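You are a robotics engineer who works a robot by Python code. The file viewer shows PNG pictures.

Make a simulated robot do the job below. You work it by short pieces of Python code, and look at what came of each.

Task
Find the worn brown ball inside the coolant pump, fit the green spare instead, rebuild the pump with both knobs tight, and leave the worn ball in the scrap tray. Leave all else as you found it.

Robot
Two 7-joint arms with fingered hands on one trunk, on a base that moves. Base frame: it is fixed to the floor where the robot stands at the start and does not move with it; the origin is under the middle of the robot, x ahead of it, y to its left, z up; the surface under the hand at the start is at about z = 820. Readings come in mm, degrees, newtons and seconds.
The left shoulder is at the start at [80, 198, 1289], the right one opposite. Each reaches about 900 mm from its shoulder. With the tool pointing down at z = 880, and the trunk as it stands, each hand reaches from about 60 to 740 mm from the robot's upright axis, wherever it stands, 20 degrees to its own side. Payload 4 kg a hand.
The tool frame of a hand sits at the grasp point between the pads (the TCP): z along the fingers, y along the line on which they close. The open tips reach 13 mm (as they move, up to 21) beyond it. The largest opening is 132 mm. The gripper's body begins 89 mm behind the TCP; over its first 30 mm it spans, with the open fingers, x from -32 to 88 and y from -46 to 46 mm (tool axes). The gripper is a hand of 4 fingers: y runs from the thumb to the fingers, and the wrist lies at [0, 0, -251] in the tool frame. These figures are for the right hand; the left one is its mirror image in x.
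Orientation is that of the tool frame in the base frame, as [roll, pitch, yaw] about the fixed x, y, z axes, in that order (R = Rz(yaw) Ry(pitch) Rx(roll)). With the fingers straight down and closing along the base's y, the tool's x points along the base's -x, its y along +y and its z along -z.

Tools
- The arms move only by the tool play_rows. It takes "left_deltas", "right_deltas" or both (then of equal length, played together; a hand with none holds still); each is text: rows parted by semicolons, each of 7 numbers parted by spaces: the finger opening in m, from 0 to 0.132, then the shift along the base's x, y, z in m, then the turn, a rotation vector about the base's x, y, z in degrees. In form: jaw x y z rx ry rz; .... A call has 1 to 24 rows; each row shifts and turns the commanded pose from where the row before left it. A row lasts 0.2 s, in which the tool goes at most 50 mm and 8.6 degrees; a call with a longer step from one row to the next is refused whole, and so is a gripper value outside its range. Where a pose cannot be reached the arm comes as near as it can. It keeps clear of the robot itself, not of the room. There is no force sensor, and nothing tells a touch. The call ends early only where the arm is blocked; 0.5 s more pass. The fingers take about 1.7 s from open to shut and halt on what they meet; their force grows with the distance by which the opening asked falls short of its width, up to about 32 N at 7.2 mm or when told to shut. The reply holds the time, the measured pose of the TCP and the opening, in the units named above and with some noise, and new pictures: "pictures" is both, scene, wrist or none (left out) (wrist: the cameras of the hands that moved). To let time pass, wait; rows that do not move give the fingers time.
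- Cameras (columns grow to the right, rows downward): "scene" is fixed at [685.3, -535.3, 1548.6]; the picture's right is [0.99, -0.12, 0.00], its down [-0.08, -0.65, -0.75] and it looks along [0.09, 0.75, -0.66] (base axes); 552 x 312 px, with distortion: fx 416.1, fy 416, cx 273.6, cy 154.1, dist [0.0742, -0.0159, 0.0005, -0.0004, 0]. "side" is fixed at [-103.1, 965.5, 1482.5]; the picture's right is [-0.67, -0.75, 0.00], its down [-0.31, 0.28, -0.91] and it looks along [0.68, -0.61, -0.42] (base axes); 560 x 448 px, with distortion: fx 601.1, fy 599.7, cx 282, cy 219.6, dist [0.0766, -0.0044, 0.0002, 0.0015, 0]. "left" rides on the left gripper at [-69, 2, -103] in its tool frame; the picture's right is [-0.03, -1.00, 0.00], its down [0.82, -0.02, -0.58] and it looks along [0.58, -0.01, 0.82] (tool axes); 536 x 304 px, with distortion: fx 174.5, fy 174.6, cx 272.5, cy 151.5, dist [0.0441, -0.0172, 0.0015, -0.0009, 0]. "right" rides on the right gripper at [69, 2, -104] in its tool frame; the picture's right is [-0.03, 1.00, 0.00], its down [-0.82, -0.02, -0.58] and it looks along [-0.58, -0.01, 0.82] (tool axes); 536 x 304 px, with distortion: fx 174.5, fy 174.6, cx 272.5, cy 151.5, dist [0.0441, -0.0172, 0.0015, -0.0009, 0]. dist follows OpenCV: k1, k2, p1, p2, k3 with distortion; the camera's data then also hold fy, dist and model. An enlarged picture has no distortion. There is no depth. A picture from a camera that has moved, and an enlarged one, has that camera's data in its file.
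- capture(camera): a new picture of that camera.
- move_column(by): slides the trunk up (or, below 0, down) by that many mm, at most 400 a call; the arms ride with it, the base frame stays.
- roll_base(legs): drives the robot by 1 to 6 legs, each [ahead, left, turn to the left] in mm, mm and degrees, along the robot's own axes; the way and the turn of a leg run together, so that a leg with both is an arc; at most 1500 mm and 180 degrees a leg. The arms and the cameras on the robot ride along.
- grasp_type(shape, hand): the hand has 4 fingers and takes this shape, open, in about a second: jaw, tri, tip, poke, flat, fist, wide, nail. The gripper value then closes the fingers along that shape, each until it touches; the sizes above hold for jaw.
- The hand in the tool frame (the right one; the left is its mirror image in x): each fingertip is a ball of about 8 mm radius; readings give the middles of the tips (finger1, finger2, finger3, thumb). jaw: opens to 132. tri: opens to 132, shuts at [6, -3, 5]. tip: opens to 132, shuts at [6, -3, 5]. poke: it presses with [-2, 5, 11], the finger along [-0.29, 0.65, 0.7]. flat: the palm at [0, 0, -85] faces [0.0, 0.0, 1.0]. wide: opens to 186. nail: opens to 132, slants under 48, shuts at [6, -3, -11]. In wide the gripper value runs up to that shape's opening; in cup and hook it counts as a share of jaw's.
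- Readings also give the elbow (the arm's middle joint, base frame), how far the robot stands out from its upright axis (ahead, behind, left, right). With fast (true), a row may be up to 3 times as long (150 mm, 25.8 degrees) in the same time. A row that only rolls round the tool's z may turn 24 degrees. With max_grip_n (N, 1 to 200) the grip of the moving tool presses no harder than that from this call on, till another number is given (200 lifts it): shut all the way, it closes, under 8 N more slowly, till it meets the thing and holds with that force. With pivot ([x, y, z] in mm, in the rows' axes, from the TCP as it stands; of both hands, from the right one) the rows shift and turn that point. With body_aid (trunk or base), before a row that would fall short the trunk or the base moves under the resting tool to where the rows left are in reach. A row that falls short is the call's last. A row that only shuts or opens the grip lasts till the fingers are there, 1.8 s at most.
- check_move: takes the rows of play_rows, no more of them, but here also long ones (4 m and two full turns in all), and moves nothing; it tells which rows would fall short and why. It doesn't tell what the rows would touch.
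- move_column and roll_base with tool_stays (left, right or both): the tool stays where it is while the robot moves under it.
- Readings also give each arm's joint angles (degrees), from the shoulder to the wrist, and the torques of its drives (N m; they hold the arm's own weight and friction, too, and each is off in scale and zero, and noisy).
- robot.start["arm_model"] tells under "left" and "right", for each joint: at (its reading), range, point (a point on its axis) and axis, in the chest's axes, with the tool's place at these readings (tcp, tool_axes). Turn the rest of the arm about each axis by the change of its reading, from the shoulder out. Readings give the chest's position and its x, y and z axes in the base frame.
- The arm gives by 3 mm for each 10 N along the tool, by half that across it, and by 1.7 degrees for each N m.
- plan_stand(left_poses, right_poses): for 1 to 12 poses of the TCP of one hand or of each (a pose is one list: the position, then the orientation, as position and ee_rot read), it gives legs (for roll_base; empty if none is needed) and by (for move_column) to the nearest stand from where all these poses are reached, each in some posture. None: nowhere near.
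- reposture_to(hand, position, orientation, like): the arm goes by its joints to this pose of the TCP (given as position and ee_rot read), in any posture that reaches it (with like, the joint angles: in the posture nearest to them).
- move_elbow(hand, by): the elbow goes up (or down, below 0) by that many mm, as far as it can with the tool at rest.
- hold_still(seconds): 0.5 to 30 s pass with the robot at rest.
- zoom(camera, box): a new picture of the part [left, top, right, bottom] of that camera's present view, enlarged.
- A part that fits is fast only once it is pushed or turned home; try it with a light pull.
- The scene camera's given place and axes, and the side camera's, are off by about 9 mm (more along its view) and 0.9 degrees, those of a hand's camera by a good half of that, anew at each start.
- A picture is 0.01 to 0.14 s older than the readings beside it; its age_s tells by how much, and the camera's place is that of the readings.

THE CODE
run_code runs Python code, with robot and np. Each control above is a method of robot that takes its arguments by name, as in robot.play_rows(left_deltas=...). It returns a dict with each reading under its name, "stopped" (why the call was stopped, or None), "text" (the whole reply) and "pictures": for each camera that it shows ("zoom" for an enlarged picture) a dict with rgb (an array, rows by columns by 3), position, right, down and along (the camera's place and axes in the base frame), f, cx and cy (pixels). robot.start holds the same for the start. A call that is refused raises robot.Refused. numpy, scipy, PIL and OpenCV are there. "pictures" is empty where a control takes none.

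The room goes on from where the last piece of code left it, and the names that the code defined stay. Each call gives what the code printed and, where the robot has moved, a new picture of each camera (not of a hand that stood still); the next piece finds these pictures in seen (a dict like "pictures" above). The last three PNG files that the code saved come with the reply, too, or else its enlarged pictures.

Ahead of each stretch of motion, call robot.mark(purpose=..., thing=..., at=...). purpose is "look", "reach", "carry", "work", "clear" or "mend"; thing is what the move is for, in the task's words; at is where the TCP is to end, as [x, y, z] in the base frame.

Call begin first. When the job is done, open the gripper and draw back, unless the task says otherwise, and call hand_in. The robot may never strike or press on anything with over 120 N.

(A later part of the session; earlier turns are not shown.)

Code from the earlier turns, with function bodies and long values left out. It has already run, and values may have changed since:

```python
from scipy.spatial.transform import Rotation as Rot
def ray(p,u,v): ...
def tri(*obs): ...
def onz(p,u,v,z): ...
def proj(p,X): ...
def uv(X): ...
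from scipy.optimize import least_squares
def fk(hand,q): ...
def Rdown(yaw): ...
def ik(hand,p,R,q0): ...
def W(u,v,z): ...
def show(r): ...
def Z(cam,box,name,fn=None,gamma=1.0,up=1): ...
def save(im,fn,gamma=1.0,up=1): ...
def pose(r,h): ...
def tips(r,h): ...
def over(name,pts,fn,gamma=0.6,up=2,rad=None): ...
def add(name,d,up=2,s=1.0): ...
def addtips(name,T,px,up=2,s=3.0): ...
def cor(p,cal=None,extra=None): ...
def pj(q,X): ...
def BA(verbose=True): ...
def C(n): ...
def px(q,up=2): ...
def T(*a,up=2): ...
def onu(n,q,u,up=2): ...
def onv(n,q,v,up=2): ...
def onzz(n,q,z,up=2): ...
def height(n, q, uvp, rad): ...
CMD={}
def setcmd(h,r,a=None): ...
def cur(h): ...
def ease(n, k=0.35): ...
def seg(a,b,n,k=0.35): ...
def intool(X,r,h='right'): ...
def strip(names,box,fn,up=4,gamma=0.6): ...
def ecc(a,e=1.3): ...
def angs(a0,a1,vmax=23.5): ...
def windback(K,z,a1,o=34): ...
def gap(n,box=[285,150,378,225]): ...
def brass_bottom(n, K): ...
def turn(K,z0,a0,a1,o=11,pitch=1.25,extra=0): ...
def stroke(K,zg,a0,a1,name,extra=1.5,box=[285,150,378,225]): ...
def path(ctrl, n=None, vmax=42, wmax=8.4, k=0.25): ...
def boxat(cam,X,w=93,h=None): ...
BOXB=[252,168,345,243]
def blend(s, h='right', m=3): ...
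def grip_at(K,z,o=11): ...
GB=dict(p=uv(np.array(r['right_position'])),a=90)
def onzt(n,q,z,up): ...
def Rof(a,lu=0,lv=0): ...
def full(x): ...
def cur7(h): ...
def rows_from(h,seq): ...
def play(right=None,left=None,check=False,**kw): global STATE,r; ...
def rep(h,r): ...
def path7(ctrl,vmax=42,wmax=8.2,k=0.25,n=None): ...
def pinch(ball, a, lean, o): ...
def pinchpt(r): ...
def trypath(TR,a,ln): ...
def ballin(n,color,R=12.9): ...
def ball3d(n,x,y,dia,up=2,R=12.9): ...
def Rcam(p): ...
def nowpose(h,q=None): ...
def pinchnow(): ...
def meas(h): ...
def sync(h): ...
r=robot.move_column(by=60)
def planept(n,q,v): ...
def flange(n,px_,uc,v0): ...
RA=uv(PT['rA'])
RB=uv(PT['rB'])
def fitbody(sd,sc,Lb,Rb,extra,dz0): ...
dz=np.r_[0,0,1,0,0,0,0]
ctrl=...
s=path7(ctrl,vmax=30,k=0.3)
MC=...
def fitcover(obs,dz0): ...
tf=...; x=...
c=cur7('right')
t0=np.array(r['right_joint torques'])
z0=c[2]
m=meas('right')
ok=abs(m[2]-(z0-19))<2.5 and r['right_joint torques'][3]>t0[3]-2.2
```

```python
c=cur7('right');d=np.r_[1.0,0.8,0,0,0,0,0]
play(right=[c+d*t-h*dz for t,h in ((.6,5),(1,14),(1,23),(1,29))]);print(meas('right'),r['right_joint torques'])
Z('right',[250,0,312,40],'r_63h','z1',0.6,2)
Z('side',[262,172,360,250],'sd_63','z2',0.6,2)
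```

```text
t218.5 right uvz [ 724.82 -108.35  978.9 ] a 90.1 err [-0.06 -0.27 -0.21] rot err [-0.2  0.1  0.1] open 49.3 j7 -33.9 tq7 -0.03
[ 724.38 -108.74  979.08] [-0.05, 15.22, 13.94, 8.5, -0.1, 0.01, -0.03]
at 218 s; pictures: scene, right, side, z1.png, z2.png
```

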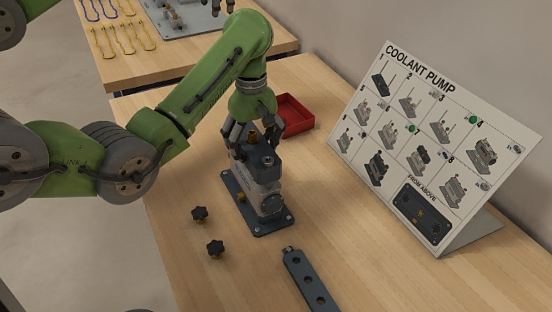

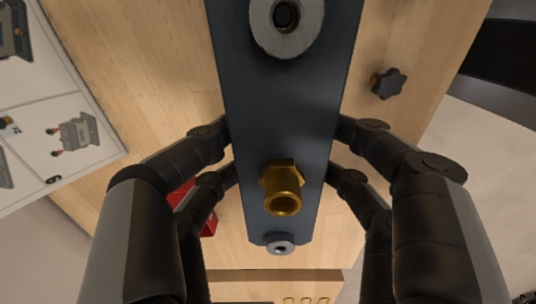

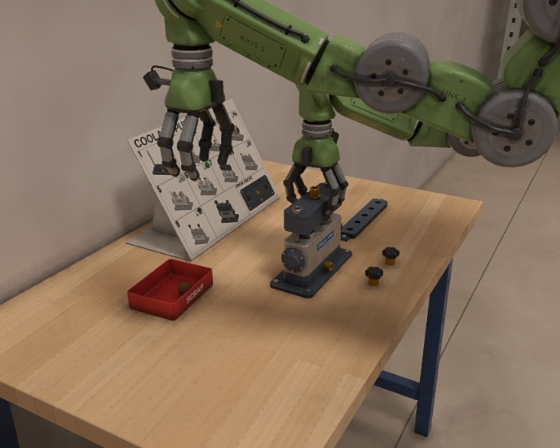

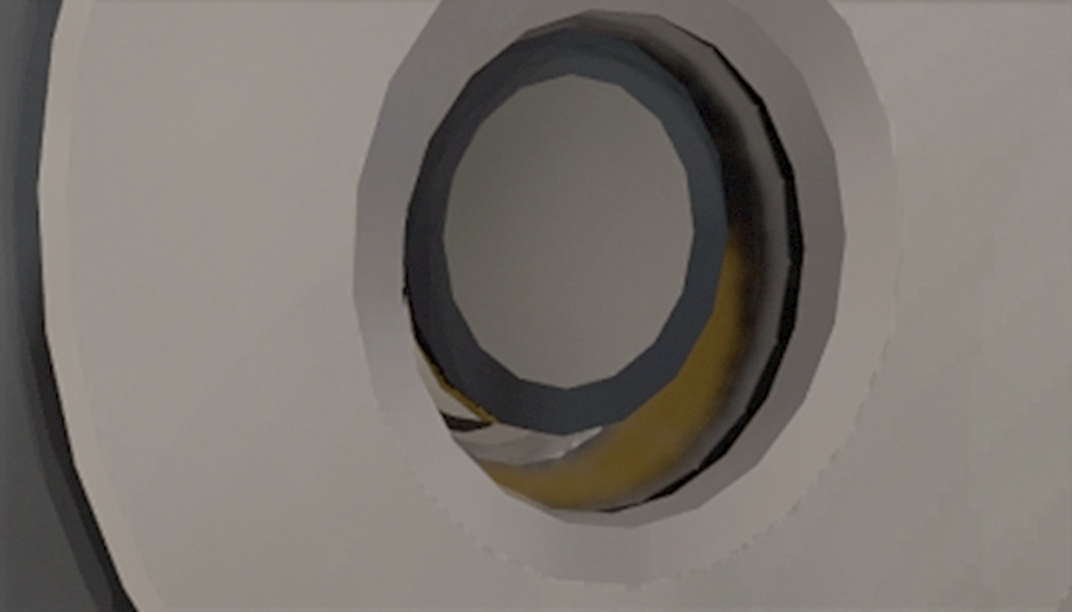

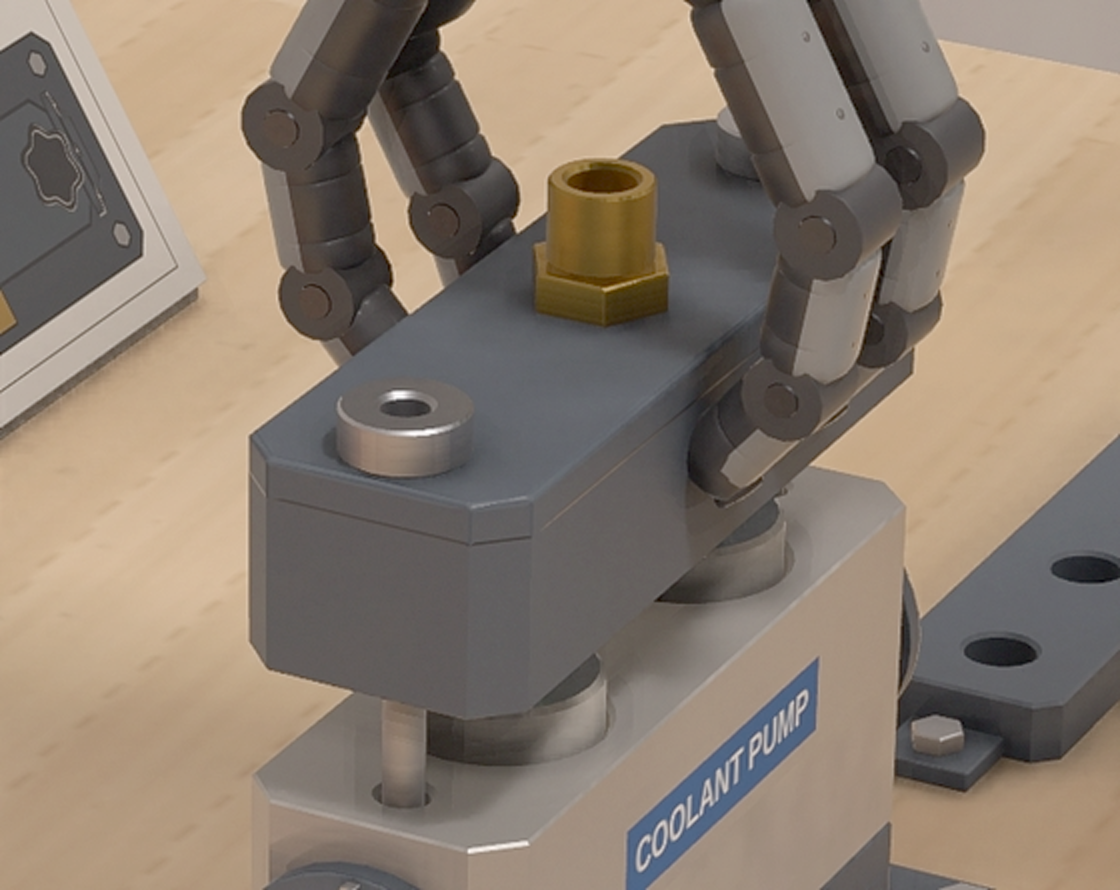

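```python
c=cur7('right');d=np.r_[0.2,-0.6,0,0,0,0,0]
play(right=[c+d*t-h*dz for t,h in ((1,2),(1,5),(1,9),(1,15),(1,21),(1,26),(1,29.5))]);print(meas('right'),r['right_joint torques'])
Z('side',[262,172,360,250],'sd_64','z1',0.6,2)
Z('scene',[205,125,305,198],'sc_64','z2',0.6,2)
```

```text
t220.2 right uvz [ 723.27 -110.35  952.6 ] a 90.1 err [-1.81 -1.67  2.99] rot err [ 0.1 -0.1  0.1] open 45.8 j7 -28.2 tq7 -0.08
[ 724.01 -110.54  952.89] [-0.43, 12.68, 10.75, 6.08, 0.22, 0.06, -0.08]
at 220 s; pictures: scene, right, side, z1.png, z2.png
```

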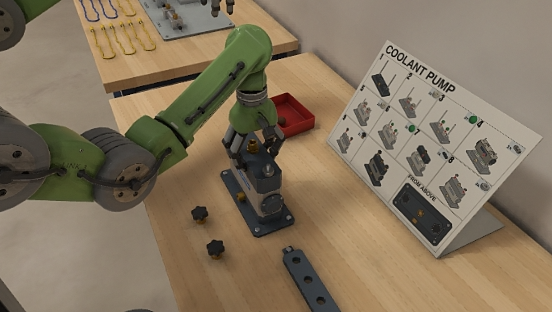

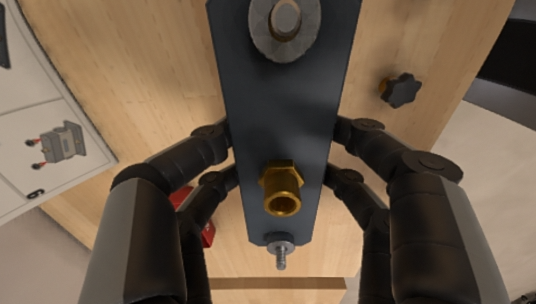

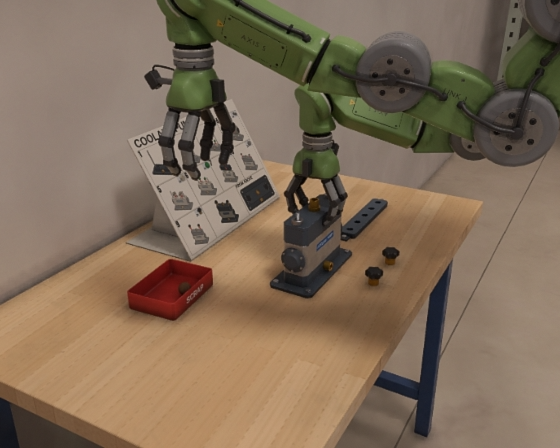

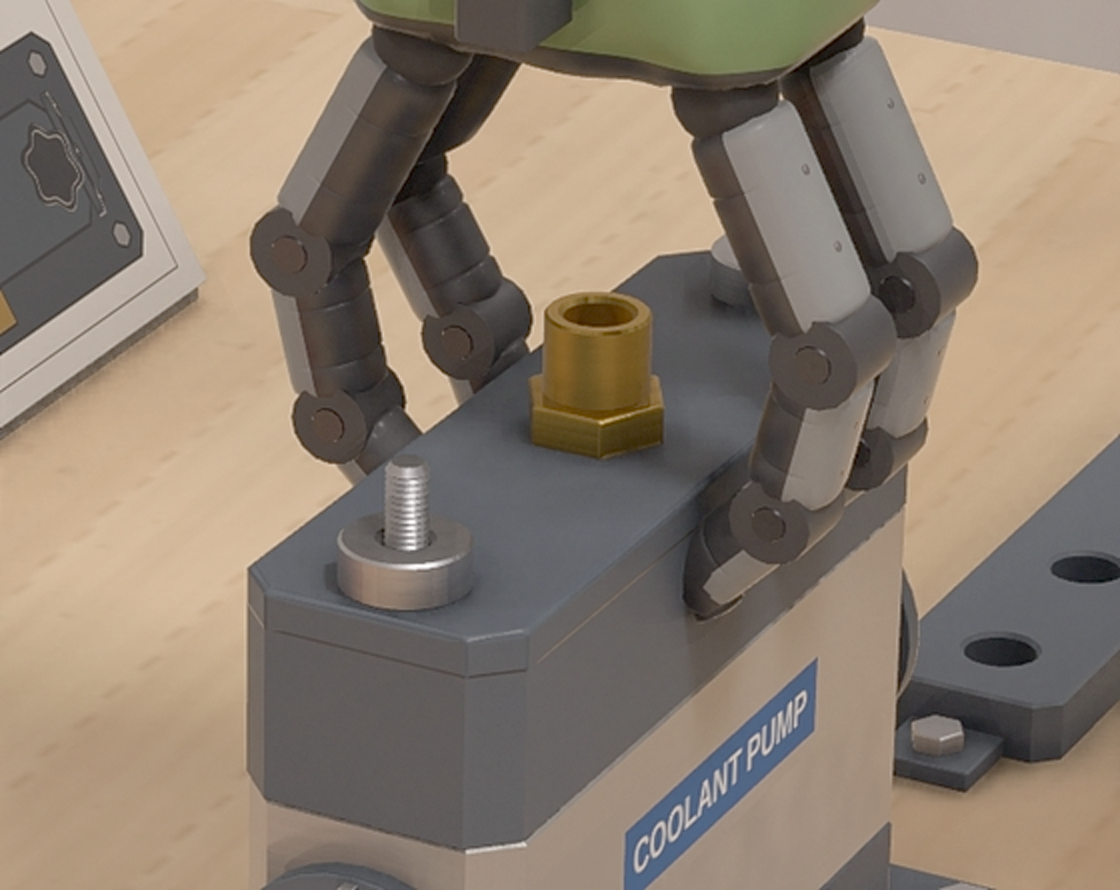

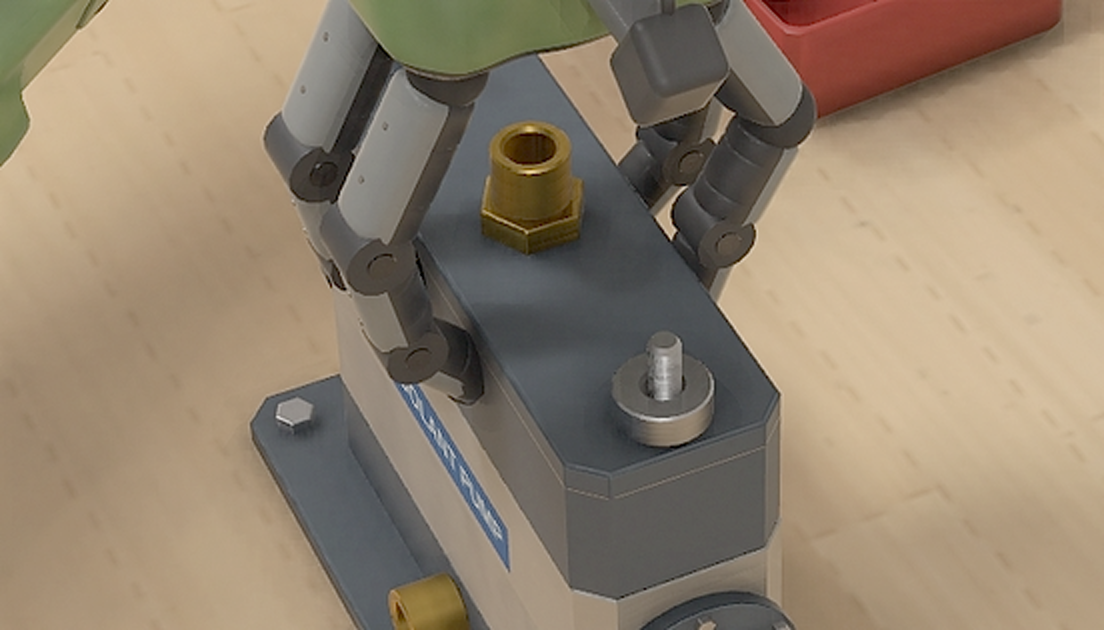

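```python
Z('side',[345,235,425,299],'sd_kn','z1',0.6,2);Z('scene',[170,195,262,262],'sc_kn','z2',0.6,2)
robot.mark(purpose='clear',thing='pump cover',at=list(W(723,-110,1030)))
c=cur7('right');play(right=[np.r_[c[:2],c[2]+1,c[3],60,0,0],np.r_[c[:2],c[2]+2,c[3],78,0,0]])
sync('right');c=cur7('right');PB=GB['p'][:2].copy();print(PB)
robot.mark(purpose='reach',thing='left knob on the bench',at=list(W(*PB,850)))
ctrl=[c,[c[0],c[1],1010,90,80],[700,-111,1045,90,78],[610,-113,1020,90,62],[*PB,950,90,48],[*PB,878,90,42]]
s=path7(ctrl,k=0.2);print(np.array(s).round()[:,[0,1,2,4]].T)
play(right=s);print(meas('right'))
Z('right',[225,75,335,175],'r_65','z3',0.6,2)
```

```text
t221.1 right uvz [ 725.07 -108.86  950.8 ] a 90.1 err [-0.02 -0.18 -0.81] rot err [-0.1  0.2  0.2] open 52.7 j7 -28.1 tq7 0.04
[ 586.4  -114.23]
[[ 724.  718.  691.  652.  619.  599.  590.  587.  586.]
 [-110. -110. -111. -112. -113. -114. -114. -114. -114.]
 [ 968. 1006. 1032. 1028. 1006.  973.  934.  895.  878.]
 [  79.   79.   76.   69.   61.   53.   48.   43.   42.]]
t223.6 right uvz [ 586.98 -113.48  881.2 ] a 90.0 err [0.58 0.75 3.2 ] rot err [-0.1  0.2  0.2] open 41.2 j7 -12.6 tq7 0.02
[ 586.82 -114.71  880.77]
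at 224 s; pictures: scene, right, side, z1.png, z2.png, z3.png
```

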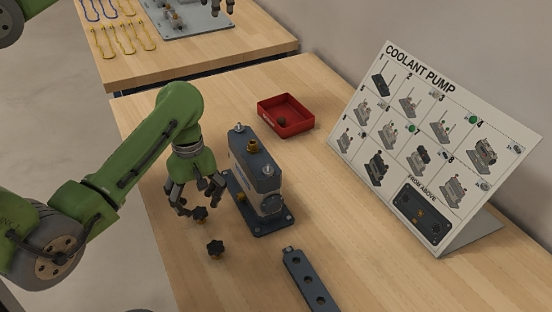

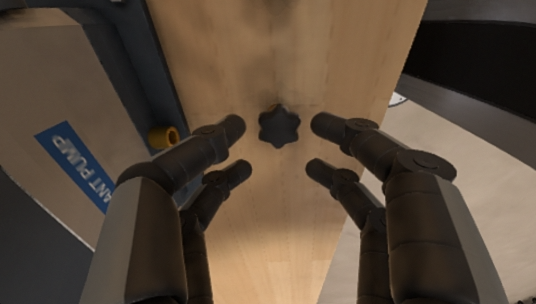

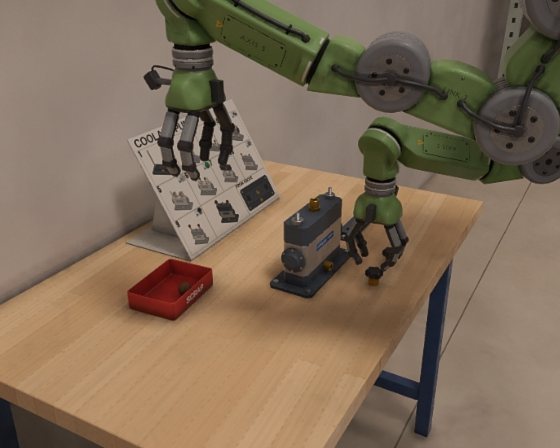

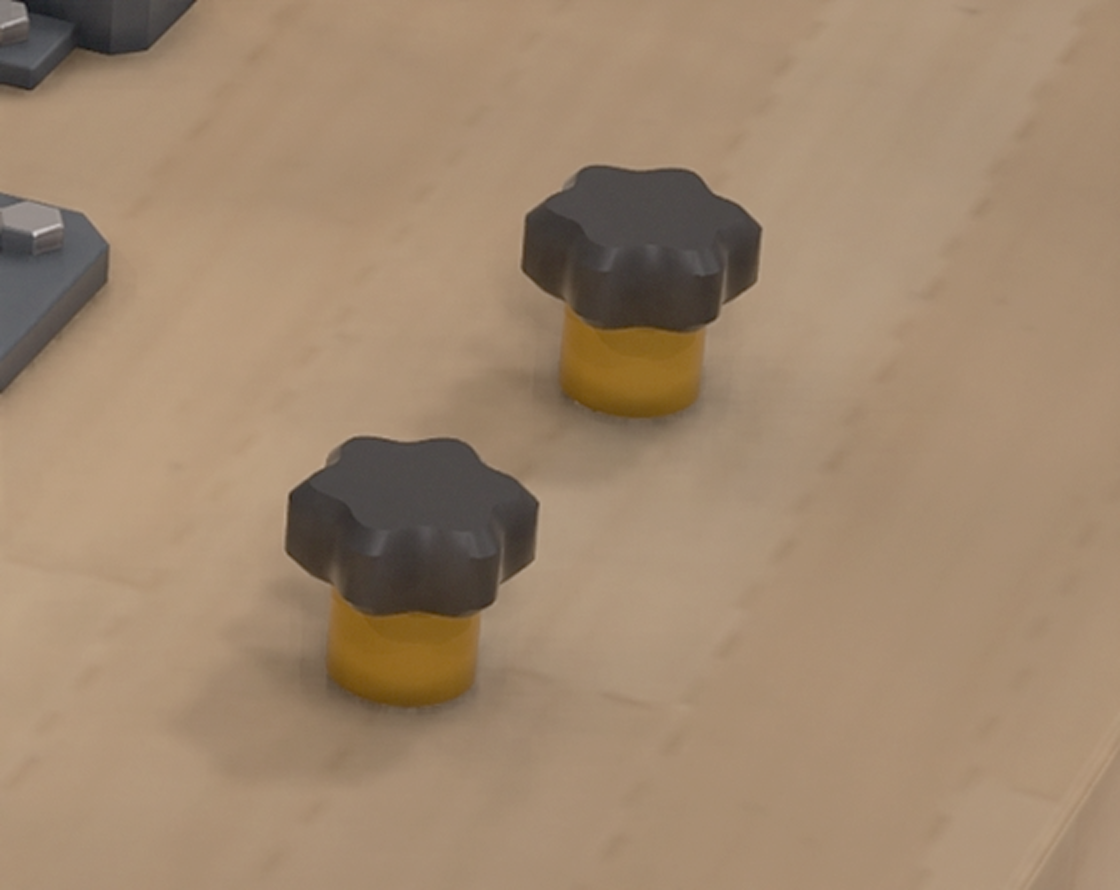

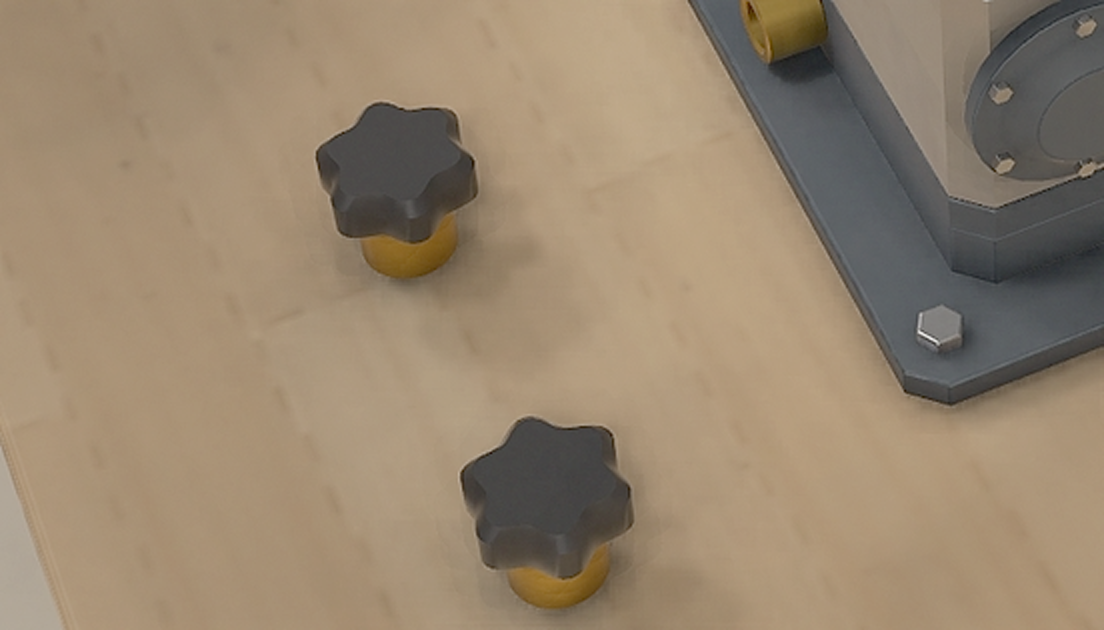

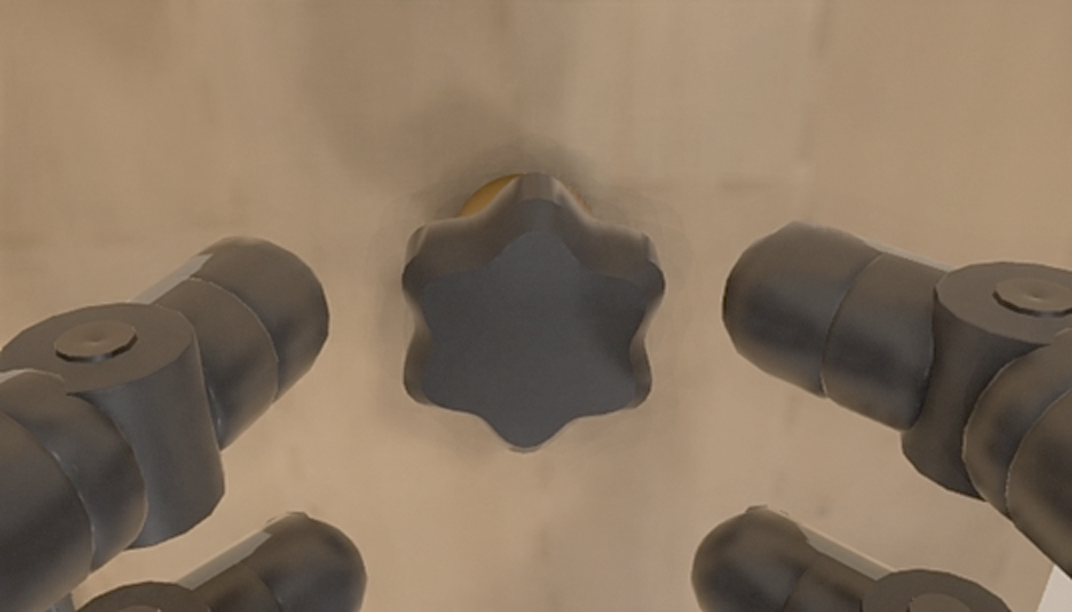

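```python
kb,e=T(('sd_kn',(413,483)),('sc_kn',(395,152)));ka,e2=T(('sd_kn',(642,207)),('sc_kn',(546,473)));kb2=onzz('r_65',(533,345),852.2);print(kb,e,ka,e2,kb2)
Z('side',[262,172,360,250],'sd_65','z3',0.6,2)
PB=(kb[:2]+kb2[:2])/2
sync('right');c=cur7('right');g=np.r_[PB,850.3,89,30,0,0]
play(right=[c+(g-c)*t for t in ease(4)]);m=meas('right');print(m)
e=g[:3]-m;c=cur7('right');s=[]
if np.linalg.norm(e)>1.5: c[:3]+=e*.8;s.append(c.copy())
c[4]=11;s.append(c.copy());play(right=s);print(meas('right'),r['right_fingertips'])
robot.mark(purpose='carry',thing='left knob to its rod',at=list(W(*RB[:2],1010)))
c=cur7('right');play(right=[c+h*dz for h in (3,10,20)]);print(meas('right'),r['right_fingertips'])
Z('right',[225,95,335,185],'r_66','z1',0.6,2)
Z('side',boxat('side',W(*PB,860)),'sd_66','z2',0.6,2)
```

```text
[ 585.02 -116.16  852.67] [0.0, 0.0] [ 584.75 -217.48  853.04] [0.1, 0.1] [ 585.   -117.03  852.2 ]
t224.9 right uvz [ 583.92 -114.95  848.7 ] a 89.0 err [-1.09  1.64 -1.6 ] rot err [0.2 0.1 0. ] open 27.7 j7 -7.2 tq7 0.08
[ 584.59 -115.27  848.96]
t226.0 right uvz [ 585.04 -116.3   850.1 ] a 89.0 err [-0.3   1.35 -1.28] rot err [0.2 0.1 0. ] open 16.4 j7 -7.4 tq7 0.05
[ 584.97 -116.48  849.62] [[18.2, 12.6, 3.1], [-17.1, 11.0, 3.3], [-18.5, -14.4, 3.0], [18.8, -10.1, 2.8]]
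t227.1 right uvz [ 584.39 -115.44  870.3 ] a 89.0 err [-0.95  2.21 -1.08] rot err [ 0.3  -0.01  0.  ] open 16.3 j7 -10.8 tq7 -0.02
[ 584.58 -115.95  870.92] [[18.2, 12.6, 3.1], [-18.0, 8.8, 2.3], [-18.5, -14.4, 3.0], [19.2, -9.2, 2.5]]
at 227 s; pictures: scene, right, side, z3.png, z1.png, z2.png
```

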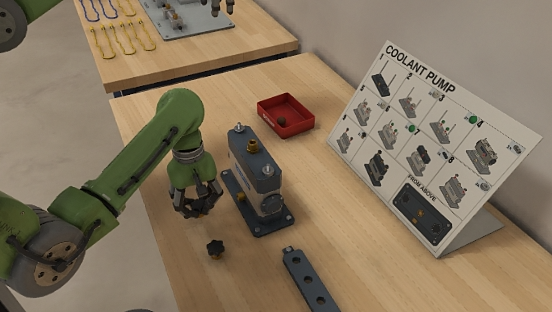

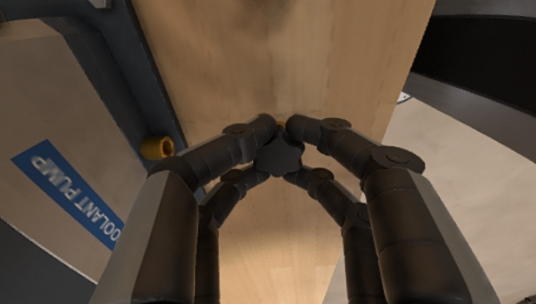

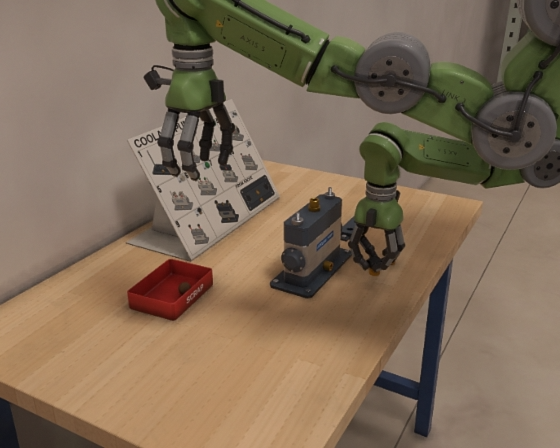

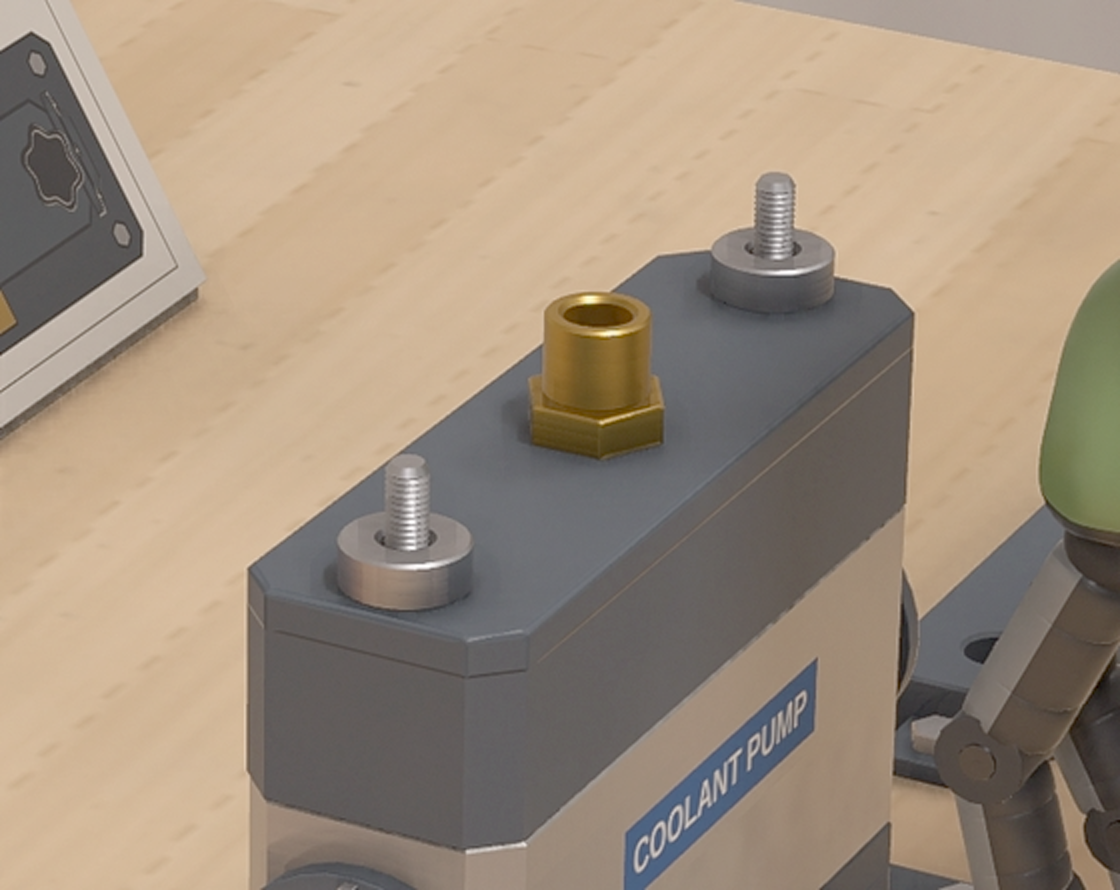

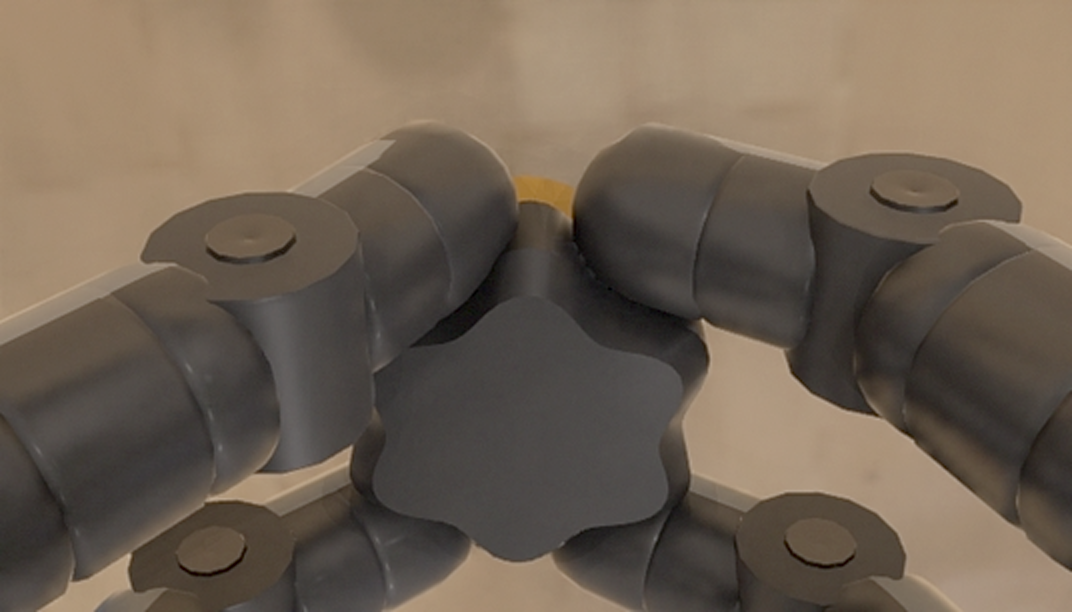

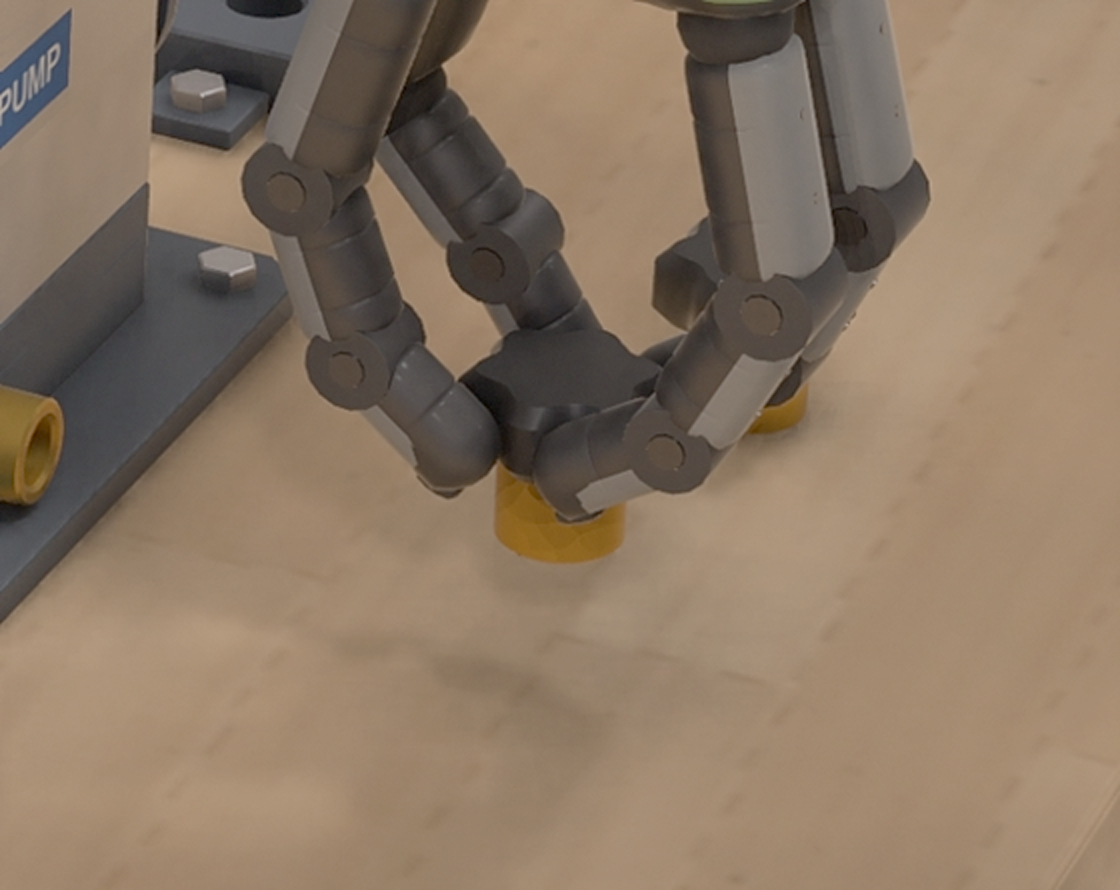

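```python
sync('right');c=cur7('right')
ctrl=[c,[c[0],c[1],950,105,11],[600,-100,1040,150,11],[690,-45,1052,205,11],[*RB[:2],1045,228,11],[*RB[:2],1027,230,11]]
s=path7(ctrl,k=0.15);print(np.array(s).round()[:,:4].T)
play(right=s);print(meas('right'),r['right_fingertips'])
Z('right',[225,95,335,185],'r_67','z1',0.6,2)
Z('side',BOXB,'sd_67','z2',0.6,2)
Z('scene',[195,95,287,147],'sc_67','z3',0.6,2)
```

```text
[[ 585.  585.  587.  589.  592.  596.  601.  608.  615.  623.  633.  643.  655.  667.  679.  692.  704.  715.  722.  724.]
 [-116. -115. -114. -112. -109. -106. -102.  -97.  -92.  -87.  -80.  -74.  -67.  -60.  -53.  -46.  -39.  -34.  -30.  -29.]
 [ 883.  904.  932.  954.  973.  989. 1003. 1014. 1024. 1032. 1038. 1042. 1045. 1047. 1048. 1048. 1047. 1043. 1036. 1027.]
 [  91.   97.  104.  112.  120.  128.  136.  144.  152.  160.  167.  175.  183.  191.  199.  207.  215.  223.  228.  230.]]
t231.7 right uvz [ 724.87  -29.54 1025.  ] a 230.0 err [ 1.25 -0.15 -2.  ] rot err [-0.05 -0.22 -0.  ] open 14.3 j7 -156.4 tq7 0.07
[ 724.6   -29.25 1024.99] [[18.2, 12.6, 3.1], [-18.6, 7.9, 2.4], [-18.3, -13.3, 4.7], [19.5, -9.5, 3.2]]
at 232 s; pictures: scene, right, side, z1.png, z2.png, z3.png
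```

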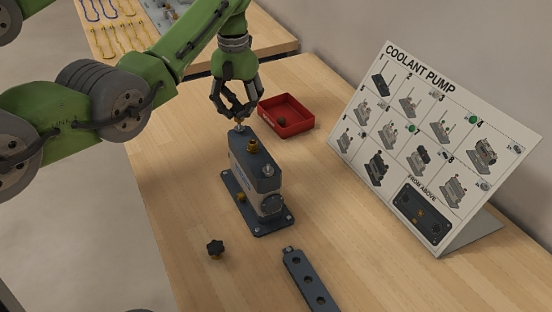

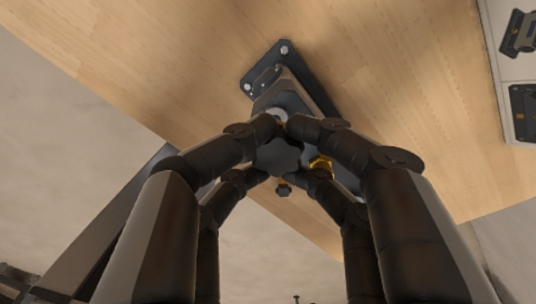

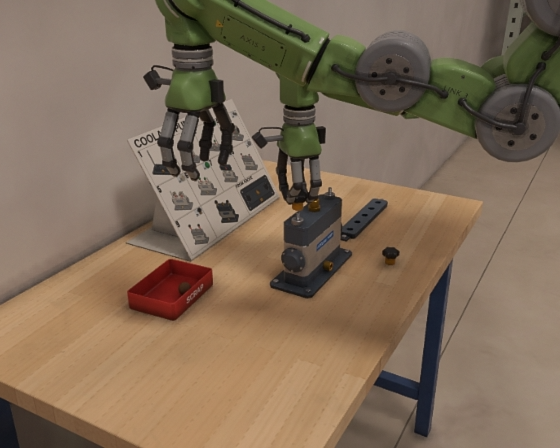

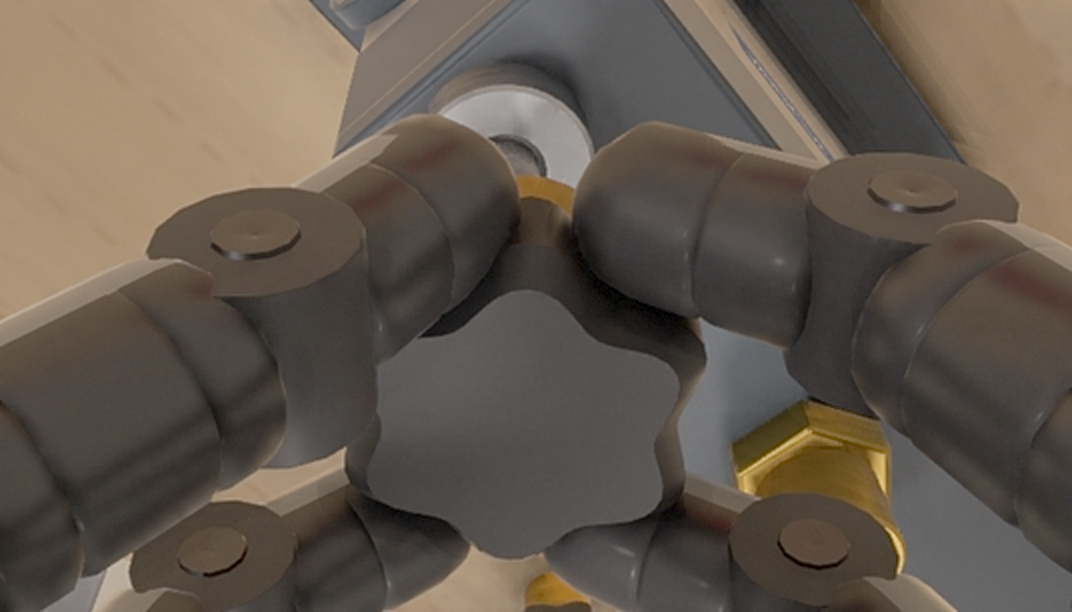

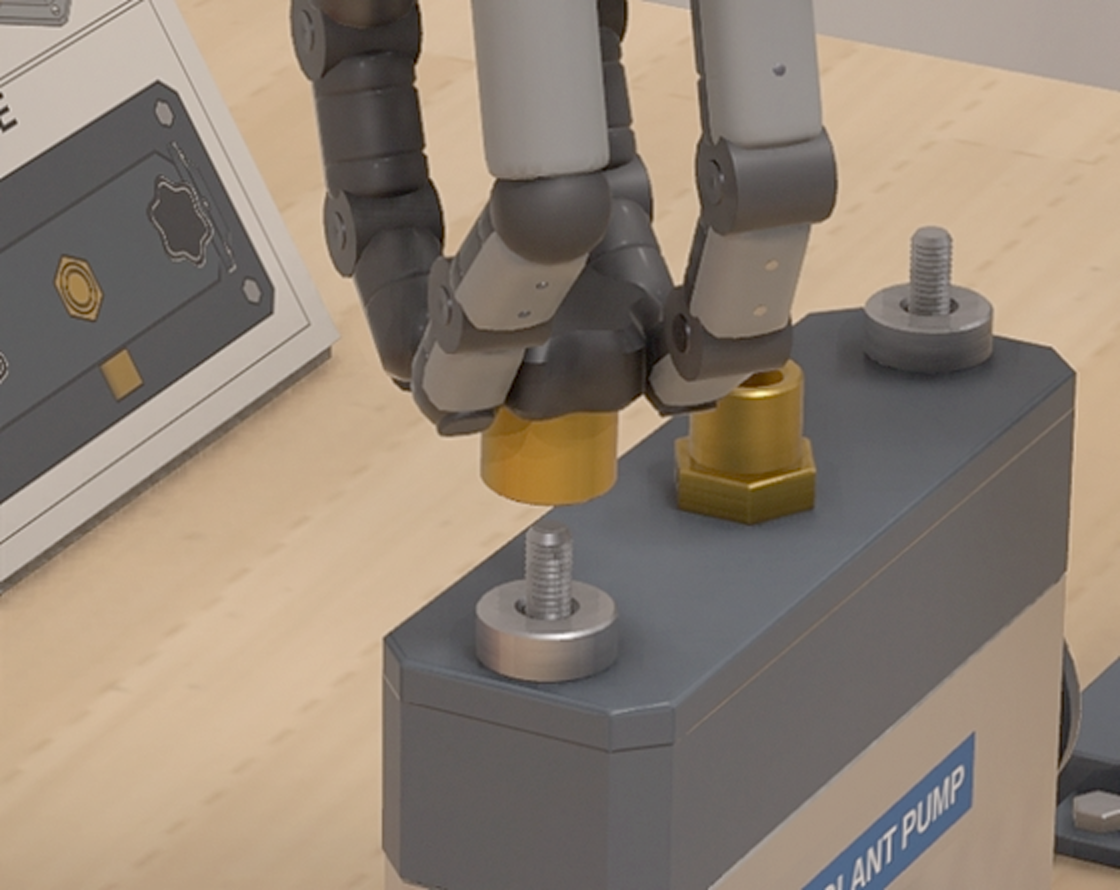

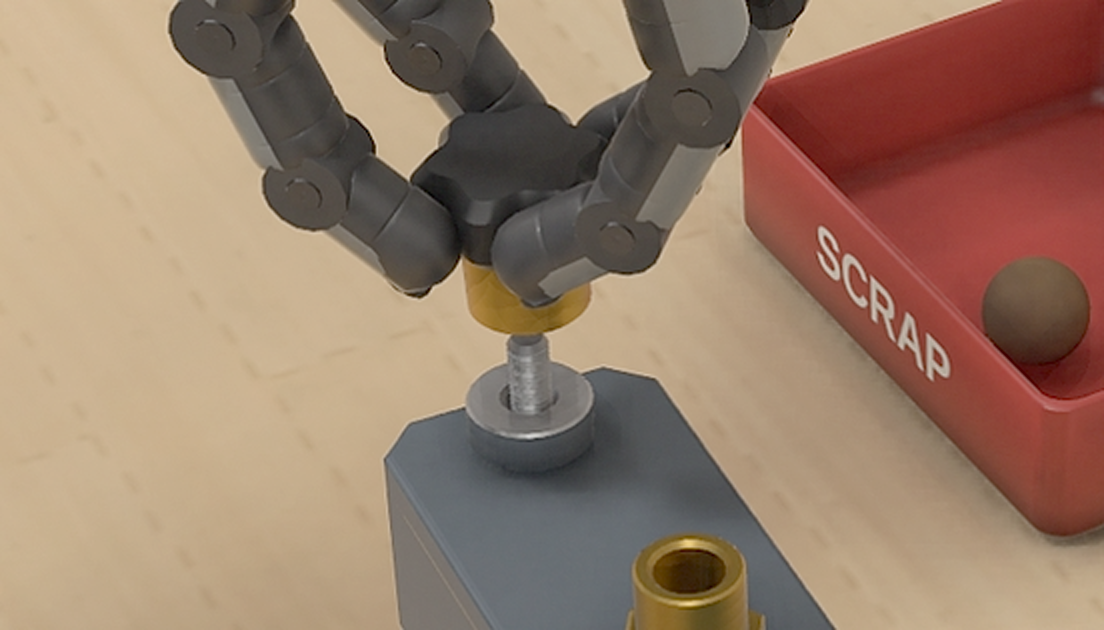

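```python
print(CMD)
print(meas('right'))
```

```text
{'right': {'p': array([ 723.62,  -29.39, 1027.  ]), 'a': 230.0, 'o': 11.0, 'l': array([0., 0.])}, 'left': {'p': array([ 780.,  210., 1160.]), 'a': 0.0, 'o': 60.0, 'l': array([0., 0.])}}
[ 724.6   -29.25 1024.99]
at 232 s; pictures: none, as the robot has not moved
```

```python
robot.mark(purpose="carry",thing="left knob onto its rod",at=list(W(723.6,-29.3,1008)))
c=cur('right')
play(right=seg(c,[723.5,-29.3,1010.0,230,11],4))
Z('side',BOXB,'sd_70','z1.png',0.7,2)
print(brass_bottom('sd_70',np.array([723.6,-29.4])))
Z('right',[225,95,335,185],'r_70','z2.png',0.7,1)
print(r['text'][:900])
```

```text
t233.0 right uvz [ 723.74  -29.46 1009.2 ] a 230.0 err [ 0.24 -0.16 -0.8 ] rot err [-0.06 -0.08 -0.1 ] open 14.2 j7 -154.3 tq7 -0.03
981.9499999999873
time: 233.0
left_position: [663.8, 456.6, 1160.1]
left_ee_rot: [-179.9, 0.1, -161.1]
left_opening: 59.2
left_shape: tri
left_fingertips: [[-18.3, 36.7, 4.3], [17.7, 36.0, 5.3], [17.8, -36.6, 5.6], [-17.6, -38.7, 5.4]]
left_joint angles: [14.4, 12.5, 83.8, 18.2, 116.8, 151.8, -168.4]
left_joint torques: [0.7, 13.95, 11.88, 5.42, 0.08, 0.02, -0.16]
left_elbow: [417.0, 289.6, 1320.0]
right_position: [692.8, 211.4, 1009.2]
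right_ee_rot: [179.9, 0.0, 68.9]
right_opening: 14.2
right_shape: jaw
right_fingertips: [[18.2, 12.6, 3.1], [-18.6, 7.9, 2.4], [-18.3, -13.3, 4.7], [19.5, -8.6, 2.6]]
right_joint angles: [-33.2, 12.0, 50.2, 42.5, 131.8, 131.7, -154.3]
right_joint torques: [0.6, 13.78, 12.86, 6.99, -0.29, -0.24, -0.03]
right_elbow: [506.6, -34.0, 1218.4]
right joints allow a turn about the tool's z of: [340.0, -20.0]
trunk travel left (down, up): [-839.0, 1.0]
robot x, y, heading: [244.7, -
at 233 s; pictures: scene, right, side, z1.png.png, z2.png.png
```

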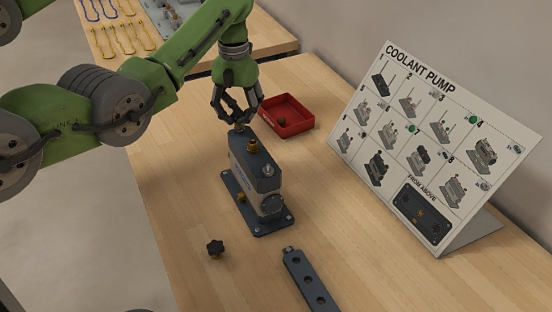

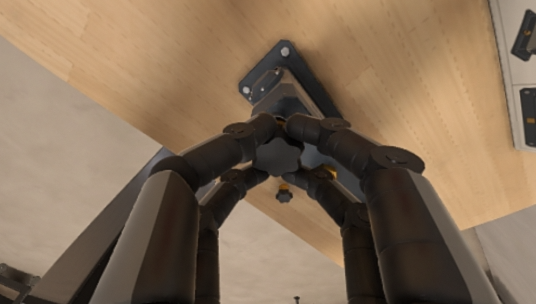

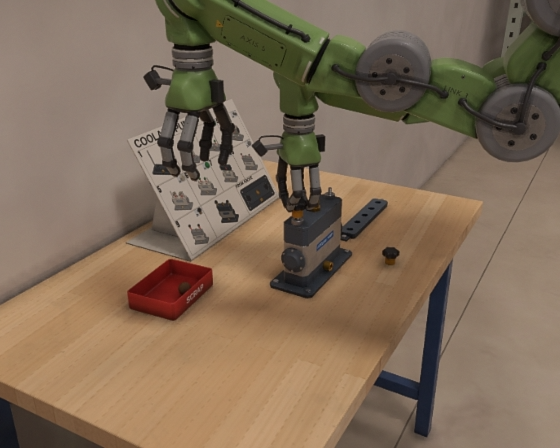

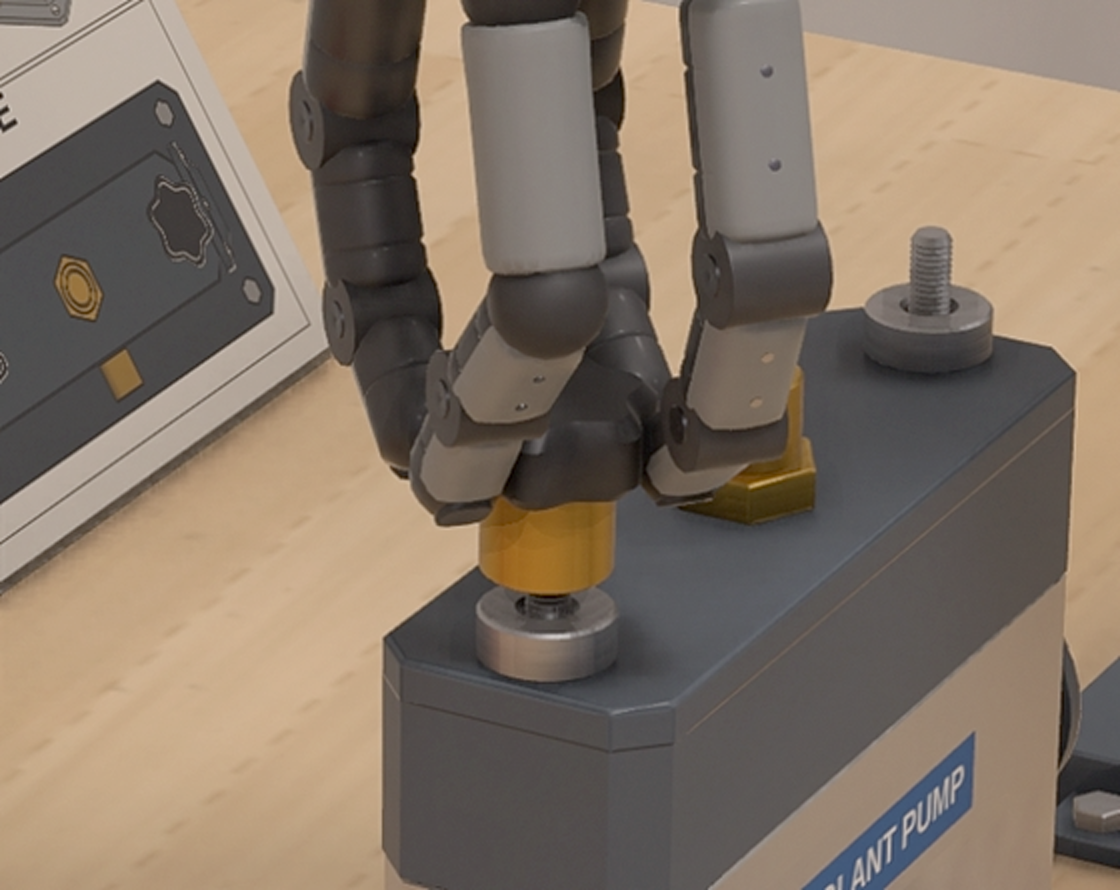

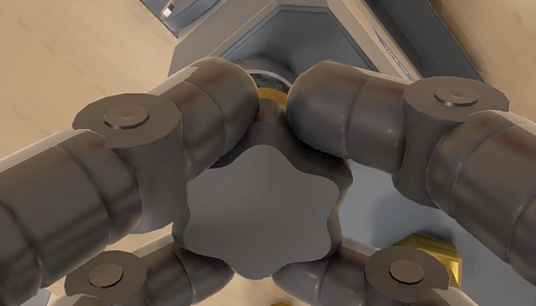

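```python
robot.mark(purpose="work",thing="left knob: screw on",at=list(W(723.6,-28.9,1005.5)))
KB=np.array([723.4,-28.9])
c=cur('right')
s=[np.r_[723.9,-29.2,1007.0,230,11]]+turn(KB,1006.8,230,-70)
play(right=s)
Z('side',BOXB,'sd_71','z1',0.7,2)
print(brass_bottom('sd_71',np.array([723.6,-29.4])))
Z('right',[225,95,335,185],'r_71','z2',0.7,1)
print(r['right_fingertips'])
```

```text
t236.5 right uvz [ 725.12  -27.93 1005.4 ] a -70.0 err [ 0.83  0.02 -0.36] rot err [-0.   0.  -0.1] open 14.7 j7 132.5 tq7 0.1
978.94999999999
[[18.2, 12.6, 3.1], [-17.8, 9.0, 1.8], [-17.9, -13.5, 2.7], [20.2, -7.7, 2.6]]
at 236 s; pictures: scene, right, side, z1.png, z2.png
```

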